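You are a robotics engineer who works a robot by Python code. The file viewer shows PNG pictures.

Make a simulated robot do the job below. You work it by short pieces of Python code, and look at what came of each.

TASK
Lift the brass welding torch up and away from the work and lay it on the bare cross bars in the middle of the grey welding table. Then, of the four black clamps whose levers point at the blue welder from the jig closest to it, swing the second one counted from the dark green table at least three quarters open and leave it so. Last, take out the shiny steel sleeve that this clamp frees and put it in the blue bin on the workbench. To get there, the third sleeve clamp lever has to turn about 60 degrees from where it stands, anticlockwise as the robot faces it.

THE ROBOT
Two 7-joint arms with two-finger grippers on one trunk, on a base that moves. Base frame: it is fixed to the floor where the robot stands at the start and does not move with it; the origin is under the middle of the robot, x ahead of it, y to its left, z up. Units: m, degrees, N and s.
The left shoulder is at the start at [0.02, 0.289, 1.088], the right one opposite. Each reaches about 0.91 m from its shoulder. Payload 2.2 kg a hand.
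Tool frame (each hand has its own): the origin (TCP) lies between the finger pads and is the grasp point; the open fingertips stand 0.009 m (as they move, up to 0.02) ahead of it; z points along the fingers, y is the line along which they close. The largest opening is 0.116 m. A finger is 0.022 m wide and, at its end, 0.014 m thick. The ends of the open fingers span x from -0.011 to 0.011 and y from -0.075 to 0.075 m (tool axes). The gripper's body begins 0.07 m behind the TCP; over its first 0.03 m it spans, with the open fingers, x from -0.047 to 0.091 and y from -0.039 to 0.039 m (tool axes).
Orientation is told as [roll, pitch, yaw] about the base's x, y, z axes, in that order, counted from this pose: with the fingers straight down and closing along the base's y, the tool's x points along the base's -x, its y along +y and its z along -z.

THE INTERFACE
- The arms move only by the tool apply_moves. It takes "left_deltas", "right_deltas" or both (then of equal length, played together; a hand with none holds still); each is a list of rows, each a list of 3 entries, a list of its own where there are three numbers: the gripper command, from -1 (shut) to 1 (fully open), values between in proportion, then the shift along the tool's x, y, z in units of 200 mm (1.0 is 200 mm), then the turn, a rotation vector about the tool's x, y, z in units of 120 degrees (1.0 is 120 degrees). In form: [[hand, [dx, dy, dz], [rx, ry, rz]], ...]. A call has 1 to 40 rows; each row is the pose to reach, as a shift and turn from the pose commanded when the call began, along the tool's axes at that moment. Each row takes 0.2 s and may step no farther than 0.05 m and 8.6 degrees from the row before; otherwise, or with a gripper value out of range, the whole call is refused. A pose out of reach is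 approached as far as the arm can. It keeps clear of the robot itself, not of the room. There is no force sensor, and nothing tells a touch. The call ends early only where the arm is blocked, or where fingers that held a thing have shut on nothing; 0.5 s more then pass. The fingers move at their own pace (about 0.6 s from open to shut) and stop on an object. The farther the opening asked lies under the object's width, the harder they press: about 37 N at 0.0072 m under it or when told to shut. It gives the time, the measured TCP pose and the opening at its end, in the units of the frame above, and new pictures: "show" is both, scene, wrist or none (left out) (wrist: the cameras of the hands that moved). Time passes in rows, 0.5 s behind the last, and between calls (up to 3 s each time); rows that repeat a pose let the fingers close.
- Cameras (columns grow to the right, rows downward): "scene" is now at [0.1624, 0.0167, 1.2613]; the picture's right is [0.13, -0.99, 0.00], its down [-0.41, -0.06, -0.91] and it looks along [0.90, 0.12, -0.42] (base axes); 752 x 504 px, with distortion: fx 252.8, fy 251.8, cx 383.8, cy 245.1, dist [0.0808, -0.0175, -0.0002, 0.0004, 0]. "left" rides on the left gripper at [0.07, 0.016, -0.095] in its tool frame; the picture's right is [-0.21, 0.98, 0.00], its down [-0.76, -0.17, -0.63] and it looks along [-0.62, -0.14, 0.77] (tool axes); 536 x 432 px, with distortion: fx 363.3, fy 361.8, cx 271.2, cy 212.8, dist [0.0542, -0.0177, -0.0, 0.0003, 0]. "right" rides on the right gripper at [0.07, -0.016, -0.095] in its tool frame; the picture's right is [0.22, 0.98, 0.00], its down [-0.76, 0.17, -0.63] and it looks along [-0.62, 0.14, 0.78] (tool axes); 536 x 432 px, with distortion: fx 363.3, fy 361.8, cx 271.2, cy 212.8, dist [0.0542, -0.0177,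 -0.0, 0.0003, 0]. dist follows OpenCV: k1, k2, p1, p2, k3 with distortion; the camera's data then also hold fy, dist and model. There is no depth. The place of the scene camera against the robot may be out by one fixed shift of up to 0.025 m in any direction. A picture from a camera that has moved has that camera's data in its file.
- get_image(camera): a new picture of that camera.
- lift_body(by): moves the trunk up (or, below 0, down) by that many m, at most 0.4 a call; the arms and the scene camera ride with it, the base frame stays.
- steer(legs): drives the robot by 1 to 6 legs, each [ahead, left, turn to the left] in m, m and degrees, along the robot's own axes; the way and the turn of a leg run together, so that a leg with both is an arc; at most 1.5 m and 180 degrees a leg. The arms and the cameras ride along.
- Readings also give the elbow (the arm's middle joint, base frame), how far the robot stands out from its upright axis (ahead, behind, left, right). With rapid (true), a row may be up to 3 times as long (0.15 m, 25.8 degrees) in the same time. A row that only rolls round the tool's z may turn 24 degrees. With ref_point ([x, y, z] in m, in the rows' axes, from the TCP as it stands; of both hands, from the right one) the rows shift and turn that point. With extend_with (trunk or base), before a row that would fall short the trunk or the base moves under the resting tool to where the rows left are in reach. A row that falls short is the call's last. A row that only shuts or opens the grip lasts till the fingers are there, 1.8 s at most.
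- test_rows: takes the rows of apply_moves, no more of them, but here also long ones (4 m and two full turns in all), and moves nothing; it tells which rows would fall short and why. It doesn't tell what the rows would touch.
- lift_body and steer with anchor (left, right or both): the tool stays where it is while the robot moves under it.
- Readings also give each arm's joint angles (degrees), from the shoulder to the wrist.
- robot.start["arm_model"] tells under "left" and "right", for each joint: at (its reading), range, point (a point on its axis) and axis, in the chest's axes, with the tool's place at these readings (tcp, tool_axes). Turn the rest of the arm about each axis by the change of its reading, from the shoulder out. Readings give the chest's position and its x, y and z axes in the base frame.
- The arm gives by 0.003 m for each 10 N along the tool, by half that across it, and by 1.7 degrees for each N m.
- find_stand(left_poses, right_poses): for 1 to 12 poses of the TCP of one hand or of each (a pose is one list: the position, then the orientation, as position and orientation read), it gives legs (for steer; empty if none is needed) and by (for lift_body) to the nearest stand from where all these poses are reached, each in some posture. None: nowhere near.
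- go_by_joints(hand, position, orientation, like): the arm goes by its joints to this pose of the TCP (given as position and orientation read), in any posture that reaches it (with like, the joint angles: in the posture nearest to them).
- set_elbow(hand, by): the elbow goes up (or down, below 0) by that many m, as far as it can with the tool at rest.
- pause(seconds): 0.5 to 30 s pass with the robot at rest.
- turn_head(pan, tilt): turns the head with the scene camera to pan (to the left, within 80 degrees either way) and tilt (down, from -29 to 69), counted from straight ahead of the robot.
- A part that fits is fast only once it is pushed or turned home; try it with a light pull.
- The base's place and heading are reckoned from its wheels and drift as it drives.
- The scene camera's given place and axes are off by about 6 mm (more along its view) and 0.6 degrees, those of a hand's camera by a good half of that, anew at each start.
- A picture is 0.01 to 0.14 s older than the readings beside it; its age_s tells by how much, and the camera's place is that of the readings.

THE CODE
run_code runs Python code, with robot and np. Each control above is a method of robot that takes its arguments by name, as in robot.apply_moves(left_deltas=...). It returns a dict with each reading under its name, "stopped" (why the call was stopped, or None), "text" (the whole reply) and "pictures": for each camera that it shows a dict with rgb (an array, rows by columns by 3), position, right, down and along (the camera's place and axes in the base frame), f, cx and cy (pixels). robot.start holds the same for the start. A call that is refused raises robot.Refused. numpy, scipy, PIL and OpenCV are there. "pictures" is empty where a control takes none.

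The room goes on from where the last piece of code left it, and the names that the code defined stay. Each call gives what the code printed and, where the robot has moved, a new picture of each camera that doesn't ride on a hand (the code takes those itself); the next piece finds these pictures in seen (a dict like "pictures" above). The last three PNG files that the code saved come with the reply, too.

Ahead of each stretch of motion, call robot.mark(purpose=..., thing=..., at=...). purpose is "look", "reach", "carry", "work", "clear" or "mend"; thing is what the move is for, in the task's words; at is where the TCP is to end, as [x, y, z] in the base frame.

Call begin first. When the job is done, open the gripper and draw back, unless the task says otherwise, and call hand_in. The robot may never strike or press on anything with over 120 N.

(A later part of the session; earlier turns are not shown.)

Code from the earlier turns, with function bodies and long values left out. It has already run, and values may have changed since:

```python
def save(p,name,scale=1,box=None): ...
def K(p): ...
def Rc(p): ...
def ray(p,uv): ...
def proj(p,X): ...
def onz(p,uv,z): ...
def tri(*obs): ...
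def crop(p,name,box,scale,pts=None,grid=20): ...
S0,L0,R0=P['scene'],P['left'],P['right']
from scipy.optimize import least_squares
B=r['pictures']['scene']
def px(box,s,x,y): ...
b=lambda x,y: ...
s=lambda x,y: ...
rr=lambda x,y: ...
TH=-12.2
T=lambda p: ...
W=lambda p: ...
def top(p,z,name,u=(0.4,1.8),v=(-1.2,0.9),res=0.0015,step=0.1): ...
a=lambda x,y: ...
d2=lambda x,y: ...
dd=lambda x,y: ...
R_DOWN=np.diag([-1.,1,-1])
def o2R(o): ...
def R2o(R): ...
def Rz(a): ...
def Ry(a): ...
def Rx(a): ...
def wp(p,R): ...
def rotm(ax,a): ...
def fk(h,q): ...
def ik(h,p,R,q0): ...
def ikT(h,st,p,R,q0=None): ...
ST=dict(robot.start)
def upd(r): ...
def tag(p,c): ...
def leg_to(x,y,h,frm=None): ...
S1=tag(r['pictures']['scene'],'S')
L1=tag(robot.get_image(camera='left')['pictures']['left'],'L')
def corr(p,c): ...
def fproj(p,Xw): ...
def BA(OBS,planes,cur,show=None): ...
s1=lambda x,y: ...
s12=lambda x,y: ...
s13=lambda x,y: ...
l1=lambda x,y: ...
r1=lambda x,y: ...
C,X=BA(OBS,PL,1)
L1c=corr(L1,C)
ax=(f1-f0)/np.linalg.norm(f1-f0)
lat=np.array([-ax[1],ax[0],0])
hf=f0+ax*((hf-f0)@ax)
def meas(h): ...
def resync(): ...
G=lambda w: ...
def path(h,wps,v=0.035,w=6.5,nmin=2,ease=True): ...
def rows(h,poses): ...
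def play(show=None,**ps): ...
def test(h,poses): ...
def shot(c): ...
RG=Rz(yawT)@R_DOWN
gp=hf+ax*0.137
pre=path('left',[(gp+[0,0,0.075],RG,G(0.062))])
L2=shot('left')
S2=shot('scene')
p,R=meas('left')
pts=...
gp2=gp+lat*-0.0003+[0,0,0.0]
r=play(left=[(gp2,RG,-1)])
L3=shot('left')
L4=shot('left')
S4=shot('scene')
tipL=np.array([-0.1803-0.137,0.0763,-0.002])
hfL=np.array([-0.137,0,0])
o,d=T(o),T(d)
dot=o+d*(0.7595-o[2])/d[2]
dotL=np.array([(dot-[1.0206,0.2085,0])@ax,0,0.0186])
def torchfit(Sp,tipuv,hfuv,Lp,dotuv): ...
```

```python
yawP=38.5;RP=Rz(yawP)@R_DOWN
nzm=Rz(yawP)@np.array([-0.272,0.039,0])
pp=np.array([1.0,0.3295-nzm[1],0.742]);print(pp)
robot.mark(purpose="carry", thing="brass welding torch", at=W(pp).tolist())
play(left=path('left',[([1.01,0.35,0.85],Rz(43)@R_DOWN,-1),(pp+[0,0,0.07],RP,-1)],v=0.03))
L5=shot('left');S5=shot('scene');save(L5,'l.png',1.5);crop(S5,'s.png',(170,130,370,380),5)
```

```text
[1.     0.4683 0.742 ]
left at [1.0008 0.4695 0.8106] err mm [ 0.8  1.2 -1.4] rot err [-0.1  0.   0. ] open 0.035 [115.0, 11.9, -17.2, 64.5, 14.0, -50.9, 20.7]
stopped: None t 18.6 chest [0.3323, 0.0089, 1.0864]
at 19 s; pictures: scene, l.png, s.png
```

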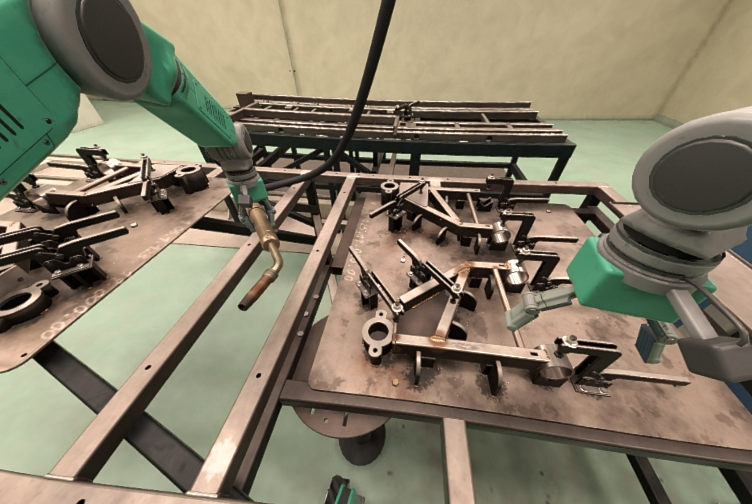

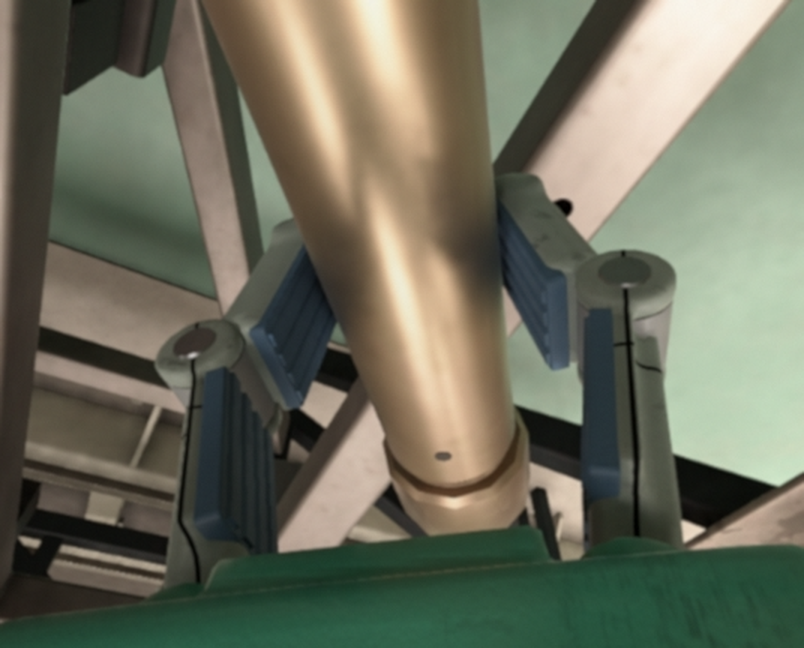

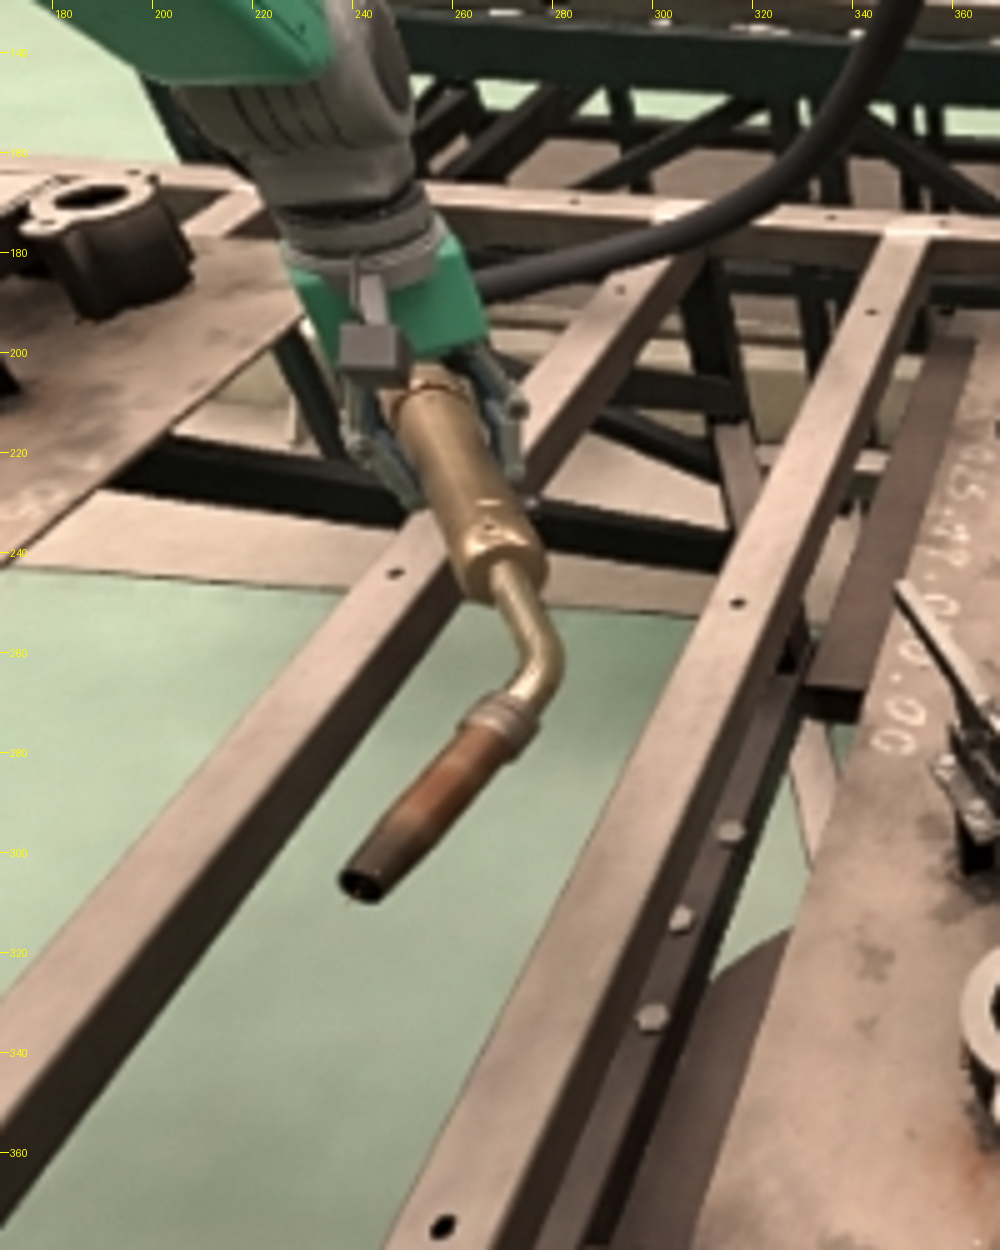

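```python
xf=torchfit(S5,px((170,130),5,362,886),px((170,130),5,503,567),L5,px((0,0),1.5,443,456))
S5c=corr(S5,C);print(T(onz(S5c,px((170,130),5,443,1226),.722)),T(onz(S5c,px((170,130),5,738,603),.722)),T(onz(S5c,px((170,130),5,395,573),.722)),T(onz(corr(L5,C),px((0,0),1.5,561,207),.722)))
```

```text
pitch,yaw,roll,dx,dz [ 8.7782 -1.6971 -2.3272  0.0007  0.    ] [ 0.7 -0.4  0.1  0.1 -1.4  0.1 -1.7 -1.2  0.4  0. ] tip [0.704  0.3427 0.8544] nb [0.7916 0.3388 0.8482] collar [1.0726 0.5232 0.7967]
[0.6506 0.3301 0.722 ] [0.9982 0.3295 0.722 ] [1.0027 0.5357 0.722 ] [0.9993 0.533  0.722 ]
at 19 s; pictures: none, as the robot has not moved
```

```python
RP2=Rz(40.3)@Ry(-10.5)@R_DOWN;pp2=np.array([1.0,0.4690,0.7425])
play(left=path('left',[(pp2,RP2,-1)],v=0.015))
L6=shot('left');S6=shot('scene');save(L6,'l.png',1.5);crop(S6,'s.png',(170,130,370,380),5)
```

```text
left at [1.002  0.4683 0.7423] err mm [ 2.  -0.7 -0.2] rot err [-0.3  0.2 -0. ] open 0.0343 [110.0, 8.1, -17.9, 70.5, 15.3, -32.2, 24.2]
stopped: None t 20.9 chest [0.3318, 0.0084, 1.0867]
at 21 s; pictures: scene, l.png, s.png
```

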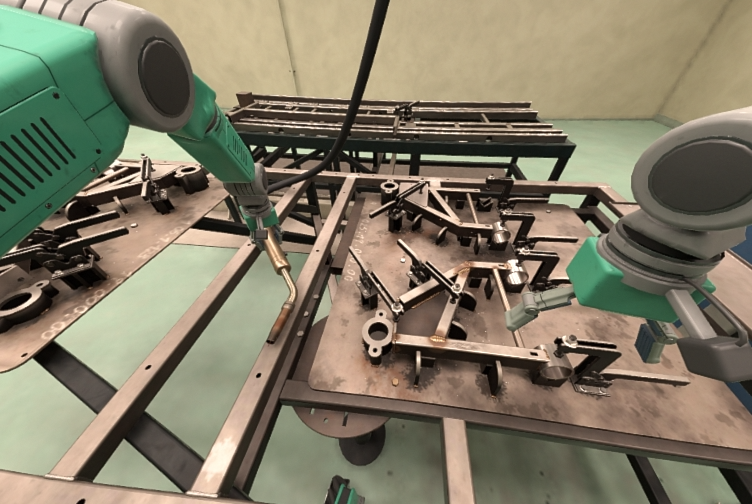

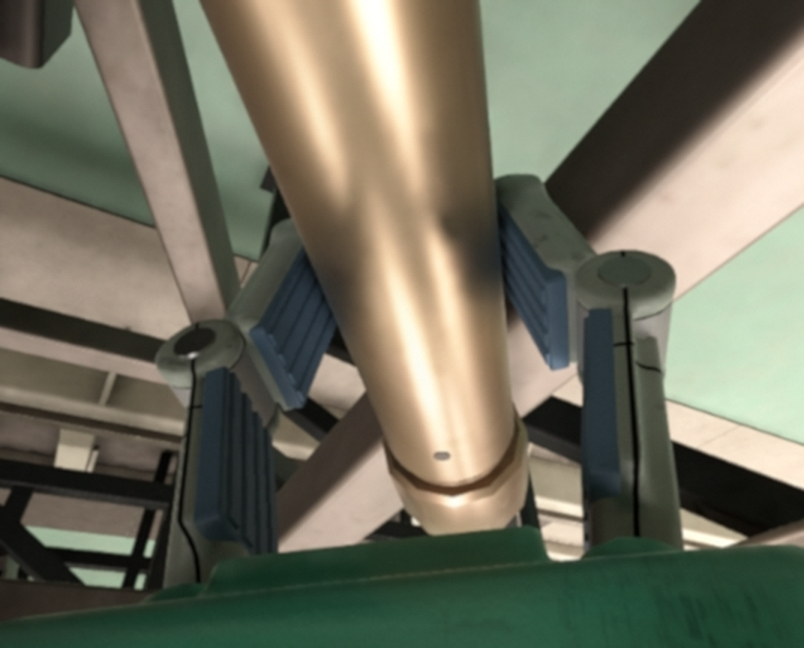

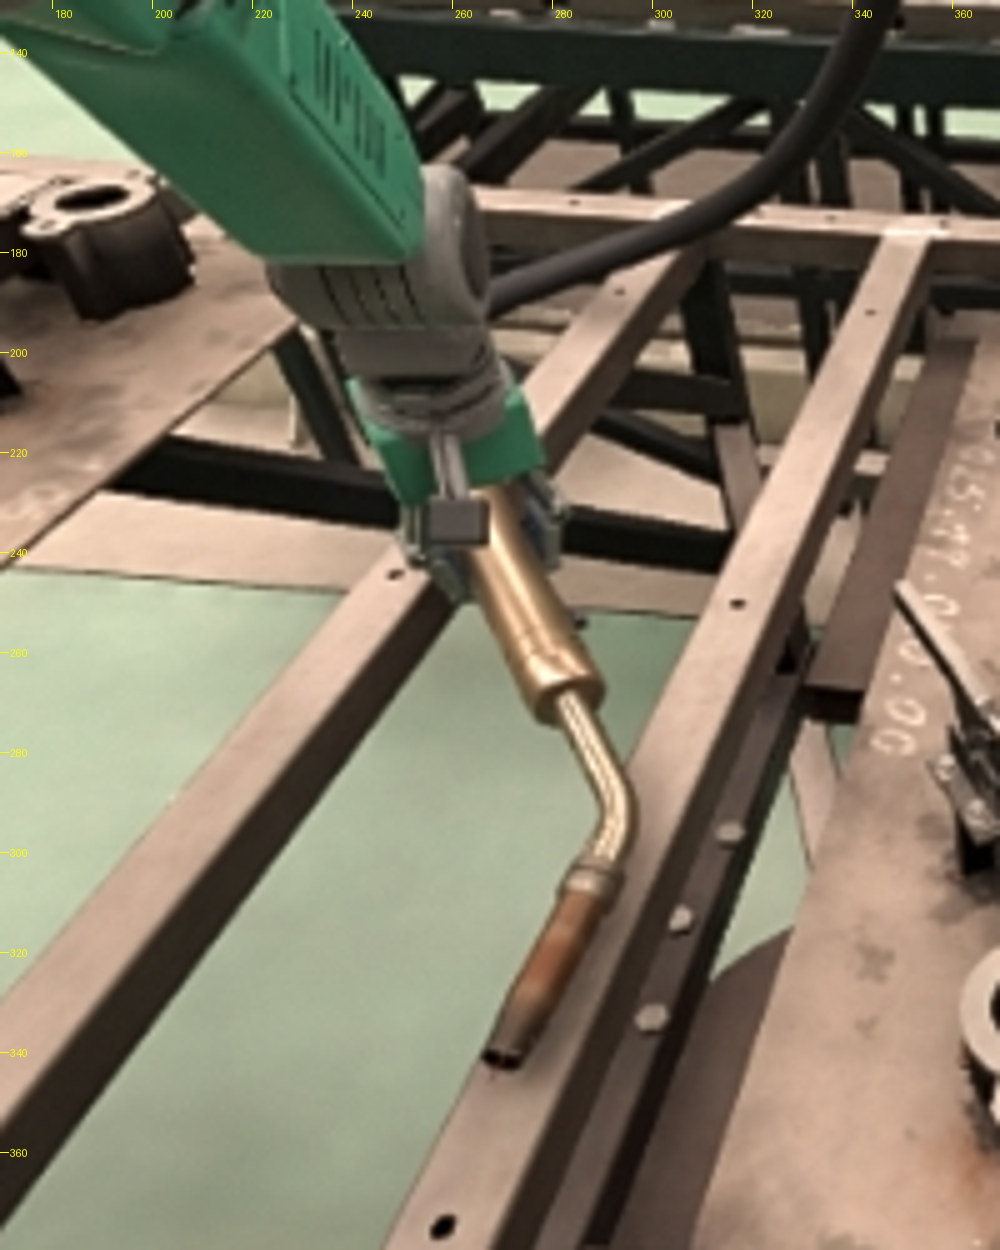

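```python
xf=torchfit(S6,px((170,130),5,502,1057),px((170,130),5,567,692),L6,px((0,0),1.5,442,456))
robot.mark(purpose="clear", thing="brass welding torch", at=W([0.80,0.42,0.95]).tolist())
play(left=[(pp2,RP2,G(0.042)),(pp2,RP2,G(0.052)),(pp2,RP2,G(0.058))])
L7=shot('left');S7=shot('scene');save(L7,'l.png',1.5);crop(S7,'s.png',(170,130,370,380),5)
```

```text
pitch,yaw,roll,dx,dz [ 9.9705 -1.4647 -0.7801  0.0004  0.0004] [ 0.5 -0.4  0.1  0.6 -0.4 -0.  -1.5 -0.4  0.2  0.2] tip [0.7073 0.329  0.7392] nb [0.7951 0.3282 0.742 ] collar [1.0723 0.525  0.743 ]
left at [0.9997 0.4658 0.7447] err mm [-0.3 -3.2  2.2] rot err [-0.2 -0.2  0.2] open 0.0567 [110.2, 8.0, -17.9, 71.0, 15.4, -31.5, 24.4]
stopped: None t 23.1 chest [0.3308, 0.0092, 1.0873]
at 23 s; pictures: scene, l.png, s.png
```

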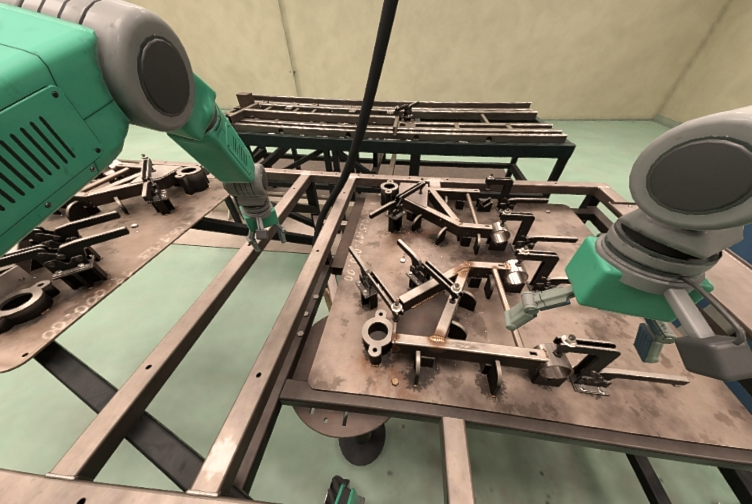

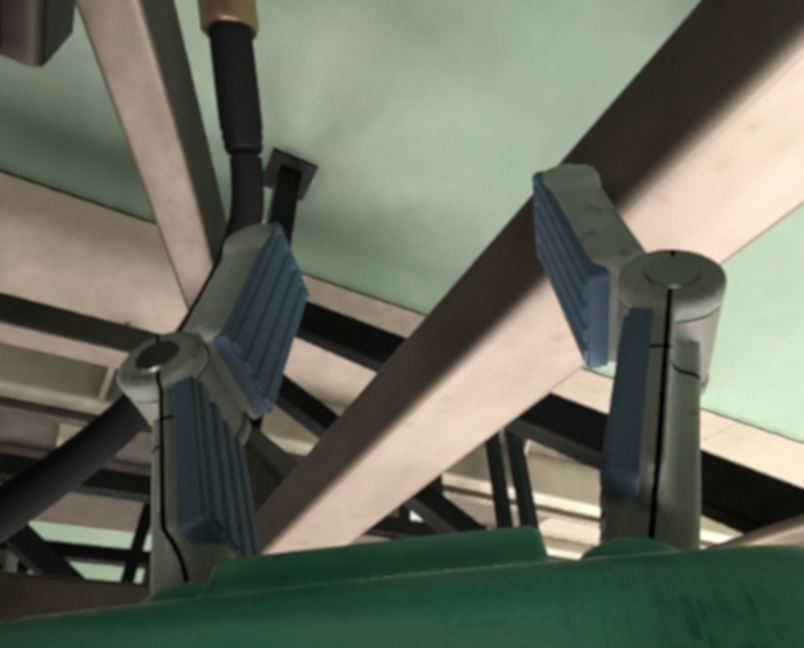

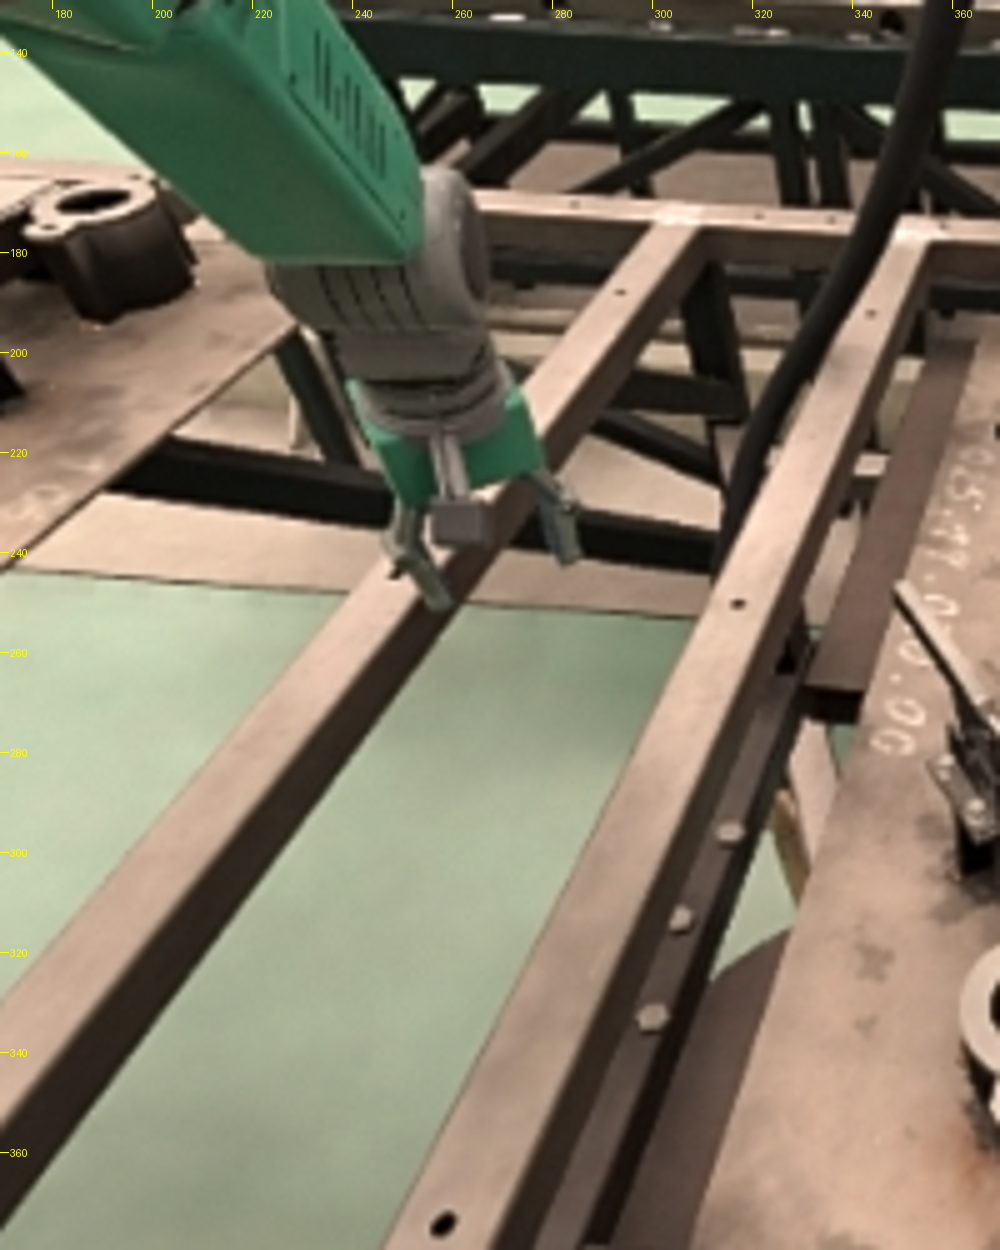

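```python
L8=shot('left');S8=shot('scene');R8=shot('right');save(L8,'l.png',2);save(S8,'s.png',2);save(R8,'r.png',2)
```

```text
at 24 s; pictures: l.png, s.png, r.png
```

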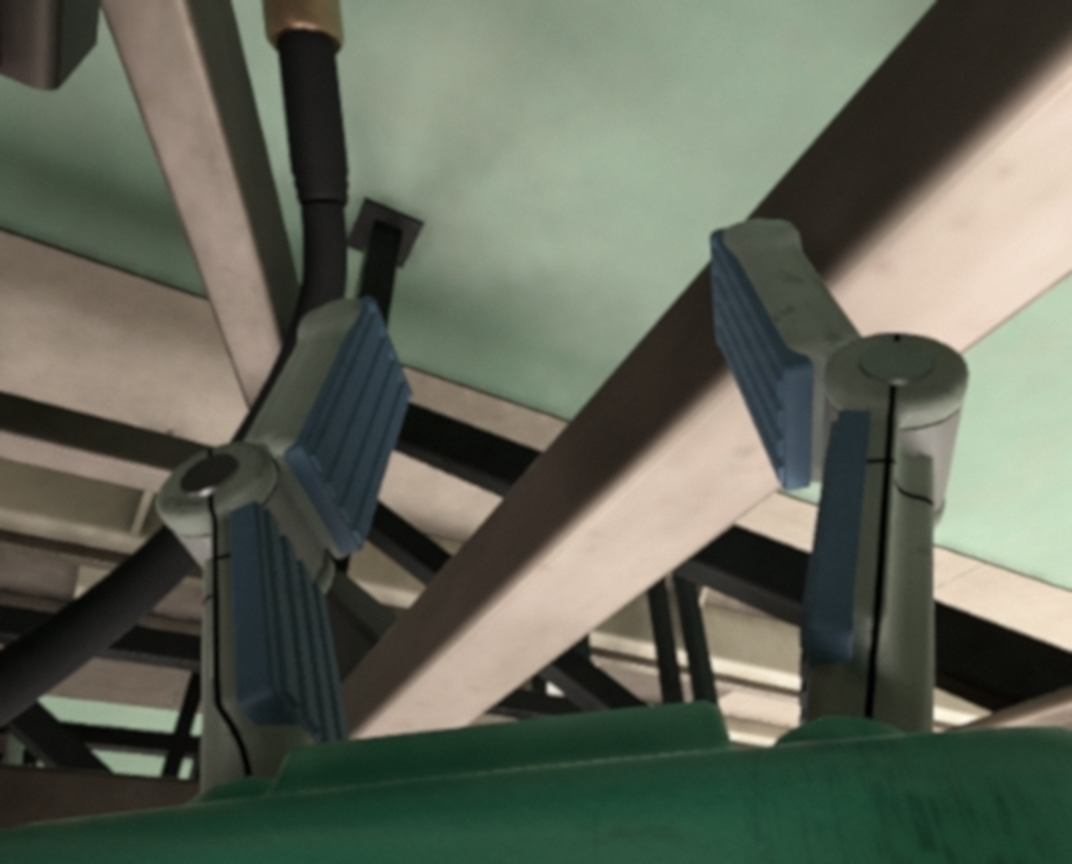

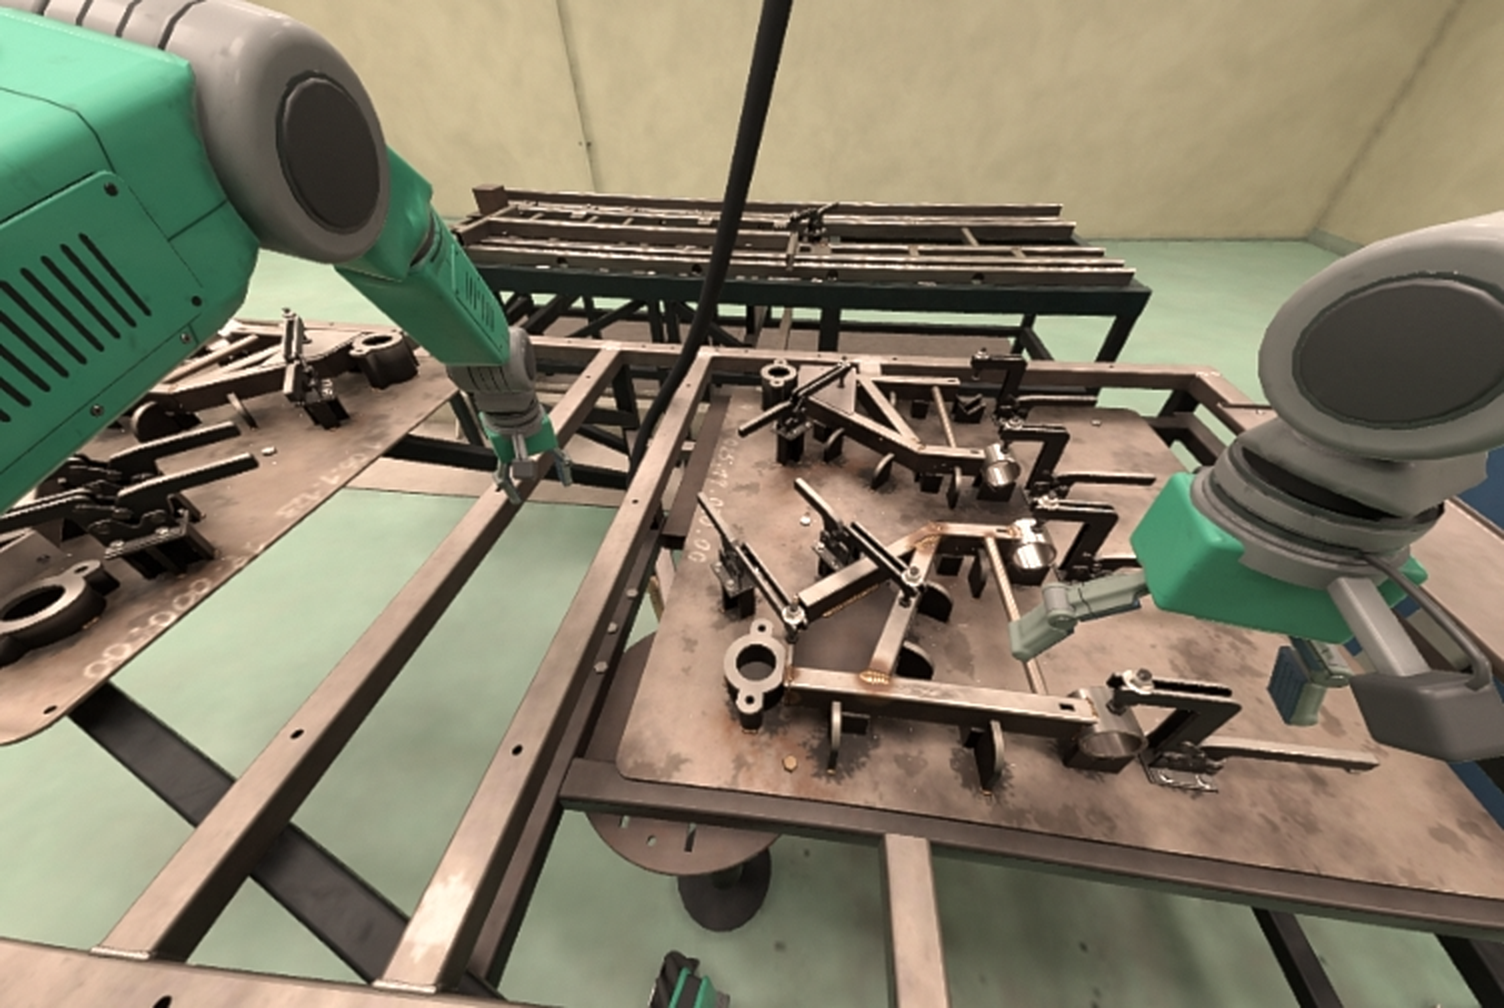

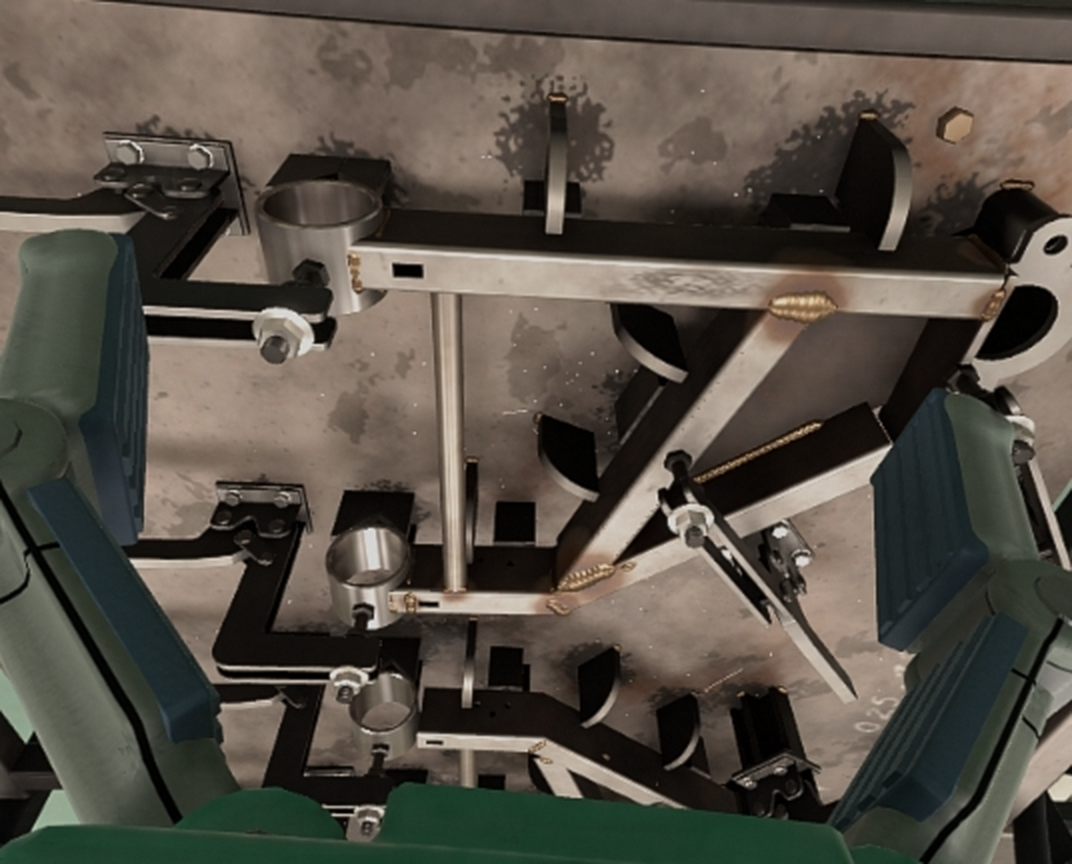

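```python
L8c=corr(L8,C);S8c=corr(S8,C)
hs=np.array([(778,0),(756,100),(735,200),(716,280),(700,325),(686,362),(665,396),(645,430),(634,465),(630,490)])/2-.5
def curve_hit(pa,uv,pb,poly,ts=np.arange(0.1,1.5,0.002)):
    o,d=ray(pa,uv);Pp=o+np.outer(ts,d);q=fproj(pb,Pp)
    k=np.linspace(0,len(poly)-1,600);dense=np.c_[np.interp(k,range(len(poly)),poly[:,0]),np.interp(k,range(len(poly)),poly[:,1])]
    dist=np.linalg.norm(q[:,None]-dense[None],axis=2).min(1);i=dist.argmin();return T(Pp[i]),round(dist[i],1),q[i].round(1)
def bywidth(p,uv1,uv2,dia):
    o,d1=ray(p,uv1);_,d2=ray(p,uv2);an=np.arccos(d1@d2)/2;m=(d1+d2)/np.linalg.norm(d1+d2);return T(o+m*dia/2/np.sin(an))
def dia(p,uv1,uv2,Xt):
    o,d1=ray(p,uv1);_,d2=ray(p,uv2);return 2*np.linalg.norm(W(Xt)-o)*np.sin(np.arccos(d1@d2)/2)
h2=lambda x,y:px((0,0),2,x,y)
print('dias collar,boot0,hose',dia(L1c,l1(990,593)[1],l1(955,716)[1],hf+ax*.225),dia(L1c,l1(1040,632)[1],l1(1012,718)[1],hf+ax*.25),dia(L1c,l1(1270,716)[1],l1(1252,778)[1],hf+ax*.345))
print('collar',bywidth(L8c,h2(266,35),h2(342,33),0.042))
print('boot end',bywidth(L8c,h2(303,215),h2(345,215),0.024))
print('hose',bywidth(L8c,h2(302,280),h2(345,287),0.024),bywidth(L8c,h2(155,535),h2(190,580),0.024),bywidth(L8c,h2(5,650),h2(42,702),0.024))
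for q in [(323,283),(172,557),(23,676)]: print(curve_hit(L8c,h2(*q),S8c,hs))
o,d=ray(S8c,h2(656,598));print([T(o+d*t) for t in (0.9,1.0,1.1,1.2,1.3)])
for q in hs[:6]:
    o,d=ray(S8c,q);o,d=T(o),T(d);print([o+d*(u-o[0])/d[0] for u in(1.1,1.2,1.3)])
crop(S8,'s.png',(280,150,400,340),7)
```

```text
dias collar,boot0,hose 0.04530310949220409 0.03255243545830121 0.024312166366011728
collar [1.1422 0.3983 0.3738]
boot end [1.2053 0.4379 0.4418]
hose [1.2215 0.4487 0.4821] [1.2403 0.4203 0.6622] [1.2597 0.3856 0.7114]
(array([1.1831, 0.445 , 0.5264]), np.float64(10.3), array([310.8, 254.2]))
(array([1.2993, 0.4194, 0.6313]), np.float64(0.1), array([321.4, 216.7]))
(array([1.3031, 0.3805, 0.6966]), np.float64(0.1), array([328.8, 203. ]))
[array([0.9788, 0.3207, 0.5208]), array([1.0361, 0.3474, 0.4433]), array([1.0934, 0.3741, 0.3658]), array([1.1507, 0.4008, 0.2883]), array([1.208 , 0.4275, 0.2108])]
[array([1.1   , 0.1379, 1.2436]), array([1.2   , 0.1469, 1.2475]), array([1.3   , 0.1559, 1.2515])]
[array([1.1   , 0.1582, 1.1768]), array([1.2   , 0.1704, 1.1703]), array([1.3   , 0.1826, 1.1638])]
[array([1.1   , 0.1825, 1.0928]), array([1.2   , 0.1985, 1.0731]), array([1.3   , 0.2145, 1.0534])]
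[array([1.1   , 0.2095, 1.008 ]), array([1.2   , 0.2297, 0.975 ]), array([1.3  , 0.25 , 0.942])]
[array([1.1   , 0.2345, 0.9509]), array([1.2   , 0.2587, 0.9088]), array([1.3   , 0.2828, 0.8668])]
[array([1.1   , 0.2588, 0.8976]), array([1.2   , 0.2867, 0.8472]), array([1.3   , 0.3147, 0.7968])]
at 24 s; pictures: s.png
```

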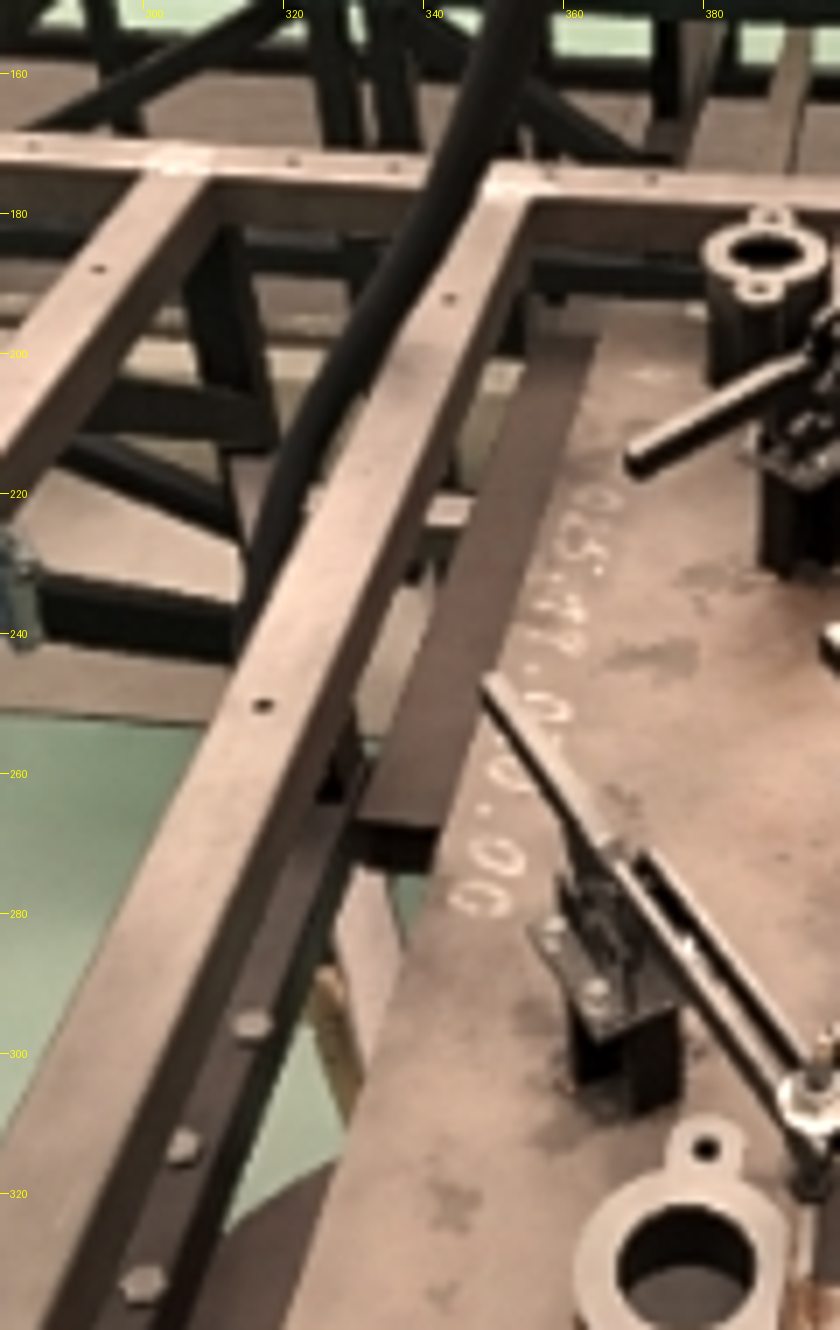

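```python
Sc=corr(S0,C);S2c=corr(S2,C);Bc=corr(B,C)
h0=np.array([px((360,200),7,*q) for q in [(280,395),(235,355),(205,315),(225,280),(290,252),(400,218),(500,185),(600,135),(670,70),(720,10)]]+[px((0,0),2,*q) for q in [(945,365),(970,300),(1000,200),(1030,100),(1057,0)]])
hS2=[px((270,100),5,*q) for q in [(300,610),(255,570),(230,525),(255,470),(310,440),(500,372),(600,295),(680,190),(735,80)]]+[px((0,0),2,*q) for q in [(863,150),(877,100),(901,2)]]
H0=[]
for q in hS2:
    e=curve_hit(S2c,q,Sc,h0,np.arange(0.5,1.4,0.002));print(e);H0.append(e[0])
hB=np.array([(373.9,40),(372.95,60),(371.9,80),(370.3,100),(368,140),(365.7,170),(362.9,200),(358.5,230)])
for q in hS2[-5:]: print('B',curve_hit(S2c,q,Bc,hB,np.arange(0.5,1.4,0.002)))
for q in [(375.5,0),(373.9,40),(371.9,80),(368,140)]:
    o,d=ray(Bc,q);o,d=T(o),T(d);print([o+d*(u-o[0])/d[0] for u in(1.0,1.1,1.2,1.3)])
for q in [(870,510),(908,545),(915,590),(880,668),(820,708),(770,738)]:
    print('L1',curve_hit(corr(L1,C),h2(*q),S2c,np.array(hS2),np.arange(0.2,0.9,0.002)))
print('left plate edge',[T(onz(S8c,h2(*q),z)) for q in[(100,686),(385,450)] for z in (.728,)])
print('far lever',T(tri((Sc,s(480,372)[1]),(corr(S1,C),s1(452,213)[1]),(corr(L1,C),h2(530,570)))[0]))
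```

```text
(array([1.125 , 0.3235, 0.737 ]), np.float64(0.0), array([397.8, 254.4]))
(array([1.1551, 0.3609, 0.7456]), np.float64(0.0), array([392. , 248.8]))
(array([1.0852, 0.3422, 0.824 ]), np.float64(0.2), array([391.5, 239.4]))
(array([1.3902, 0.4399, 0.6864]), np.float64(0.5), array([391.2, 239.3]))
(array([1.4273, 0.401 , 0.6975]), np.float64(0.0), array([399.8, 236. ]))
(array([1.3116, 0.2156, 0.8224]), np.float64(0.1), array([430.9, 225.8]))
(array([1.3846, 0.1508, 0.852 ]), np.float64(0.0), array([447.2, 216.9]))
(array([1.3671, 0.0964, 0.9327]), np.float64(0.1), array([460.8, 202.8]))
(array([1.2351, 0.0677, 1.0319]), np.float64(0.2), array([469.2, 187.4]))
(array([1.1353, 0.0458, 1.1345]), np.float64(0.1), array([479.1, 163.6]))
(array([1.1446, 0.0369, 1.1745]), np.float64(0.2), array([484.1, 151. ]))
(array([1.089 , 0.0302, 1.2411]), np.float64(0.1), array([490.5, 129.1]))
B (array([1.0163, 0.0896, 1.0435]), np.float64(30.4), array([344.1, 256.8]))
B (array([1.2837, 0.0669, 1.0201]), np.float64(16.8), array([354.9, 246.5]))
B (array([1.1948, 0.0429, 1.1271]), np.float64(0.1), array([359.1, 225.9]))
B (array([1.1725, 0.0352, 1.1727]), np.float64(0.0), array([360.7, 215.3]))
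B (array([1.1707, 0.0239, 1.2441]), np.float64(0.1), array([363.3, 197.1]))
[array([ 1.    , -0.0217,  1.7653]), array([ 1.1   , -0.0245,  1.8236]), array([ 1.2   , -0.0272,  1.882 ]), array([ 1.3   , -0.03  ,  1.9403])]
[array([ 1.    , -0.0169,  1.6769]), array([ 1.1   , -0.0191,  1.7248]), array([ 1.2   , -0.0212,  1.7727]), array([ 1.3   , -0.0234,  1.8205])]
[array([ 1.    , -0.0105,  1.5812]), array([ 1.1   , -0.0119,  1.6177]), array([ 1.2   , -0.0133,  1.6543]), array([ 1.3   , -0.0148,  1.6908])]
[array([1.    , 0.0028, 1.4214]), array([1.1  , 0.003, 1.439]), array([1.2   , 0.0031, 1.4565]), array([1.3   , 0.0033, 1.4741])]
L1 (array([1.2233, 0.3889, 0.7   ]), np.float64(0.1), array([320.4, 213.3]))
L1 (array([1.224 , 0.4001, 0.7326]), np.float64(0.0), array([315.9, 205.3]))
L1 (array([1.2514, 0.3974, 0.7458]), np.float64(0.1), array([318.3, 198.3]))
L1 (array([1.3161, 0.3677, 0.7552]), np.float64(0.1), array([330.6, 188. ]))
L1 (array([1.3231, 0.3231, 0.7717]), np.float64(0.1), array([342.1, 183.9]))
L1 (array([1.3121, 0.2872, 0.7917]), np.float64(0.1), array([350.5, 180.8]))
left plate edge [array([0.6759, 0.748 , 0.728 ]), array([1.0695, 0.7474, 0.728 ])]
far lever [1.1294 0.1908 0.7676]
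at 24 s; pictures: none, as the robot has not moved
```

```python
robot.mark(purpose="mend", thing="brass welding torch", at=W([0.92,0.475,0.84]).tolist())
play(left=path('left',[([0.98,0.47,0.79],Rz(30)@Ry(-8)@R_DOWN,None),([0.92,0.475,0.84],Rz(0)@R_DOWN,G(0.08))]))
L9=shot('left');S9=shot('scene');save(L9,'l.png',2.5)
```

```text
left at [0.9212 0.4732 0.8428] err mm [ 1.2 -1.8  2.8] rot err [-0.1 -0.2  0.1] open 0.0794 [130.4, 17.1, -12.6, 88.0, -1.5, -40.0, -10.8]
stopped: None t 26.2 chest [0.3306, 0.0096, 1.0873]
at 26 s; pictures: scene, l.png
```

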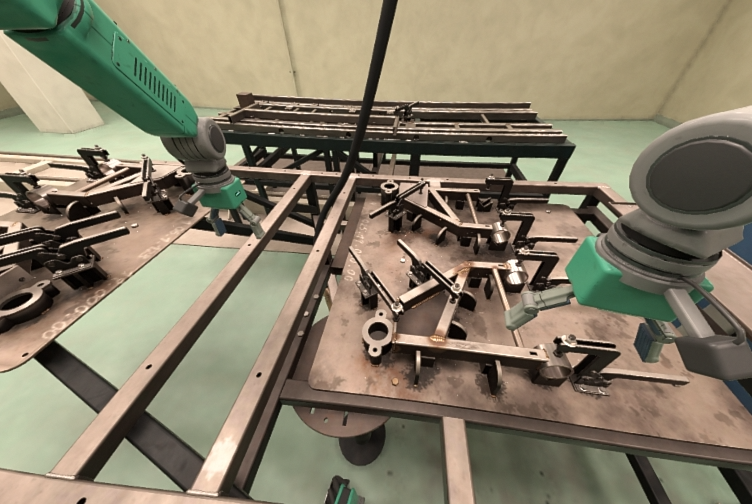

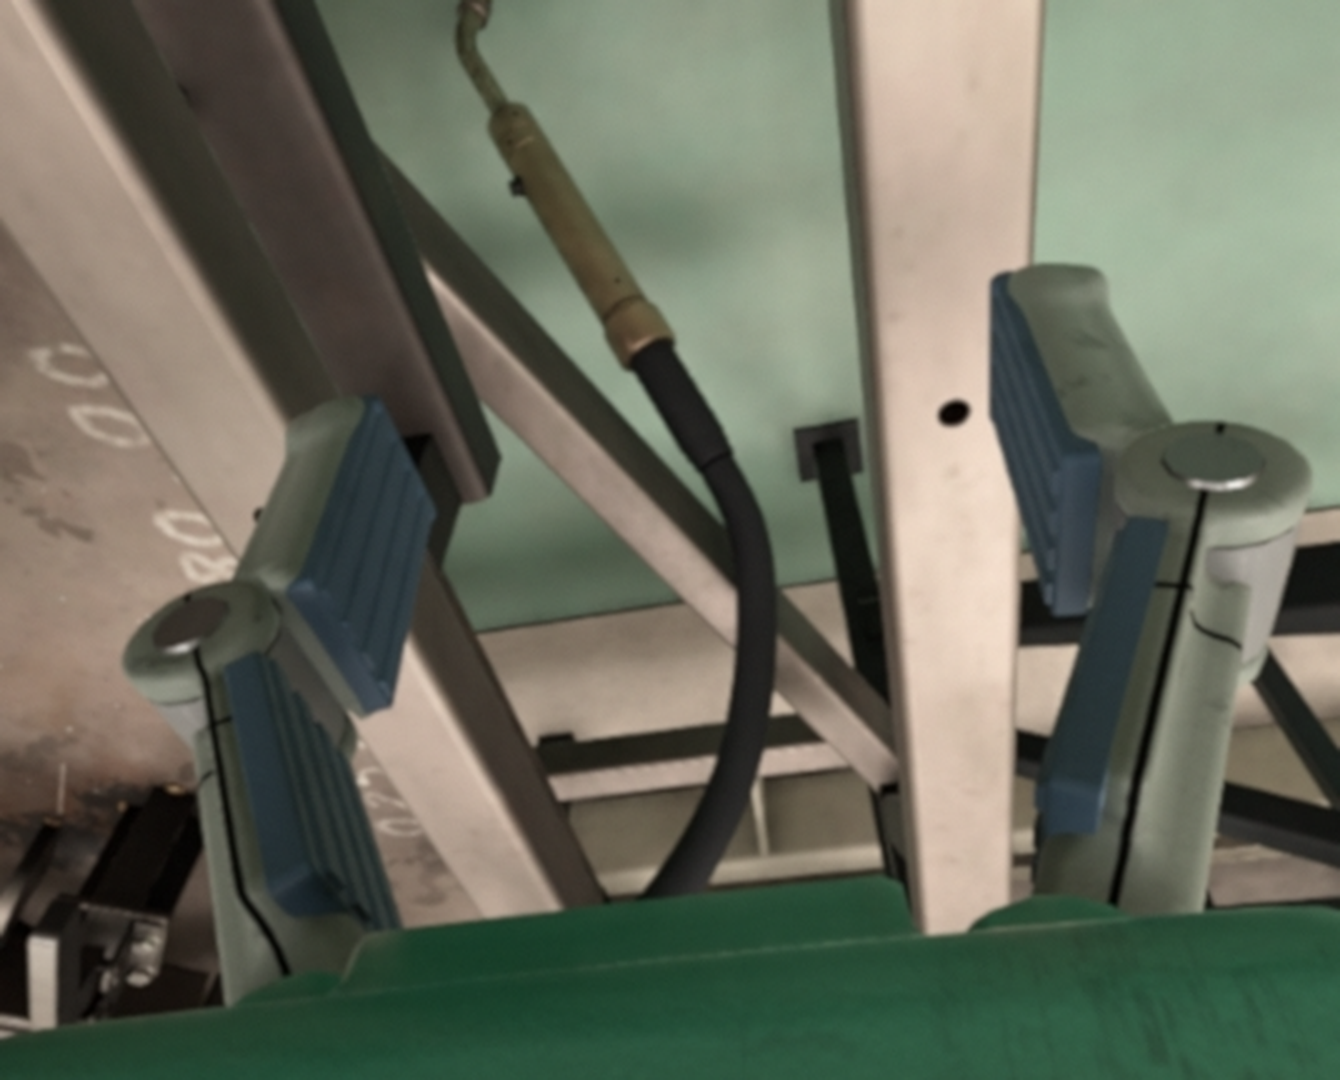

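```python
L9c=corr(L9,C);S9c=corr(S9,C);h25=lambda x,y:px((0,0),2.5,x,y)
col=tri((L9c,h25(649,348)),(L8c,h2(305,38)));be=tri((L9c,h25(714,457)),(L8c,h2(324,198)))
print(T(col[0]),col[1],T(be[0]),be[1],np.linalg.norm(col[0]-be[0]))
# line fit by known spacing
def linefit(p,uvs,ss,x0):
    def f(x):
        d=x[3:]/np.linalg.norm(x[3:]);return np.r_[(fproj(p,W(x[:3]+np.outer(ss,d)))-np.array(uvs)).ravel(),np.linalg.norm(x[3:])-1]
    s_=least_squares(f,x0);return s_.x,s_.fun.round(1)
print(bywidth(L9c,h25(490,128),h25(528,110),0.038),bywidth(L9c,h25(610,345),h25(663,318),0.045),bywidth(L9c,h25(460,8),h25(489,12),0.028))
for q in [(735,505),(754,570),(757,630),(750,700),(733,780),(705,845),(675,890)]: print(curve_hit(L9c,h25(*q),S9c,hs))
print('brace',[curve_hit(L9c,h25(*q),corr(L1,C),np.array([h2(752,290),h2(945,505)])) for q in [(500,420),(735,648),(865,782)]])
for st in [(0.33,0.3,-30,1.087),(0.33,0.25,-30,1.087),(0.33,0.3,-35,1.087)]:
    print(st,ikT('left',st,[1.28,0.30,0.82],Rz(-10)@Ry(-72)@Rz(0)@R_DOWN))
```

```text
[1.1628 0.3964 0.3308] [0.0021, 0.0021] [1.2028 0.4352 0.4266] [0.0016, 0.0016] 0.11085111223886068
[1.0507 0.2823 0.0596] [1.1567 0.3863 0.3081] [ 0.9846  0.244  -0.1012]
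(array([1.1769, 0.4506, 0.5146]), np.float64(13.7), array([309.5, 257.2]))
(array([1.2316, 0.4535, 0.5129]), np.float64(4.3), array([313.2, 248.6]))
(array([1.2598, 0.4496, 0.5375]), np.float64(0.1), array([315.2, 239.9]))
(array([1.2784, 0.4401, 0.577 ]), np.float64(0.1), array([317.2, 230. ]))
(array([1.2967, 0.4249, 0.6194]), np.float64(0.1), array([320.4, 219.4]))
(array([1.3014, 0.4068, 0.6563]), np.float64(0.1), array([323.7, 211.5]))
(array([1.2994, 0.3905, 0.6821]), np.float64(0.1), array([326.7, 206.5]))
brace [(array([1.0666, 0.3513, 0.5609]), np.float64(35.1), array([359.9, 113. ])), (array([1.3015, 0.4296, 0.5108]), np.float64(0.1), array([426.7, 201.4])), (array([1.4845, 0.5037, 0.5012]), np.float64(2.4), array([473.3, 254.1]))]
(0.33, 0.3, -30, 1.087) (array([ 96.,   6., -12.,  52.,  19.,  26.,  -3.]), np.float64(0.0), np.float64(0.0), np.float64(0.658))
(0.33, 0.25, -30, 1.087) (array([99., 12., -8., 58.,  9., 30.,  0.]), np.float64(0.0), np.float64(0.0), np.float64(0.644))
(0.33, 0.3, -35, 1.087) (array([100.,  12., -12.,  61.,  15.,  32.,   0.]), np.float64(0.0), np.float64(0.0), np.float64(0.635))
at 26 s; pictures: none, as the robot has not moved
```

```python
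def standT():
    x,y,h=ST['robot x, y, heading'];return np.r_[T([x,y,0])[:2],h-TH]
def drive(*goals,anchor=None):
    frm=list(ST['robot x, y, heading']);legs=[]
    for u,v,h in goals:
        g=W([u,v,0]);legs.append(leg_to(g[0],g[1],h+TH,frm));frm=[g[0],g[1],h+TH]
    r=upd(robot.steer(legs=legs,**({'anchor':anchor} if anchor else {})));resync()
    print('stopped',r['stopped'],'stand',standT(),'L',meas('left')[0],'R',meas('right')[0],'t',r['time'])
    if r['stopped']: print(r['text'])
    return r
robot.mark(purpose="mend", thing="hose of the brass welding torch", at=W([1.30,0.32,0.79]).tolist())
upd(robot.turn_head(pan=33,tilt=25))
drive((0.328,0.27,-30));CUR=2
L10=shot('left');S10=shot('scene');save(L10,'l.png',2);save(S10,'s.png',2)
```

```text
stopped None stand [  0.3312   0.2719 -29.7   ] L [1.0359 0.4307 0.8411] R [ 0.5761 -0.0434  0.9318] t 29.6
at 30 s; pictures: scene, l.png, s.png
```

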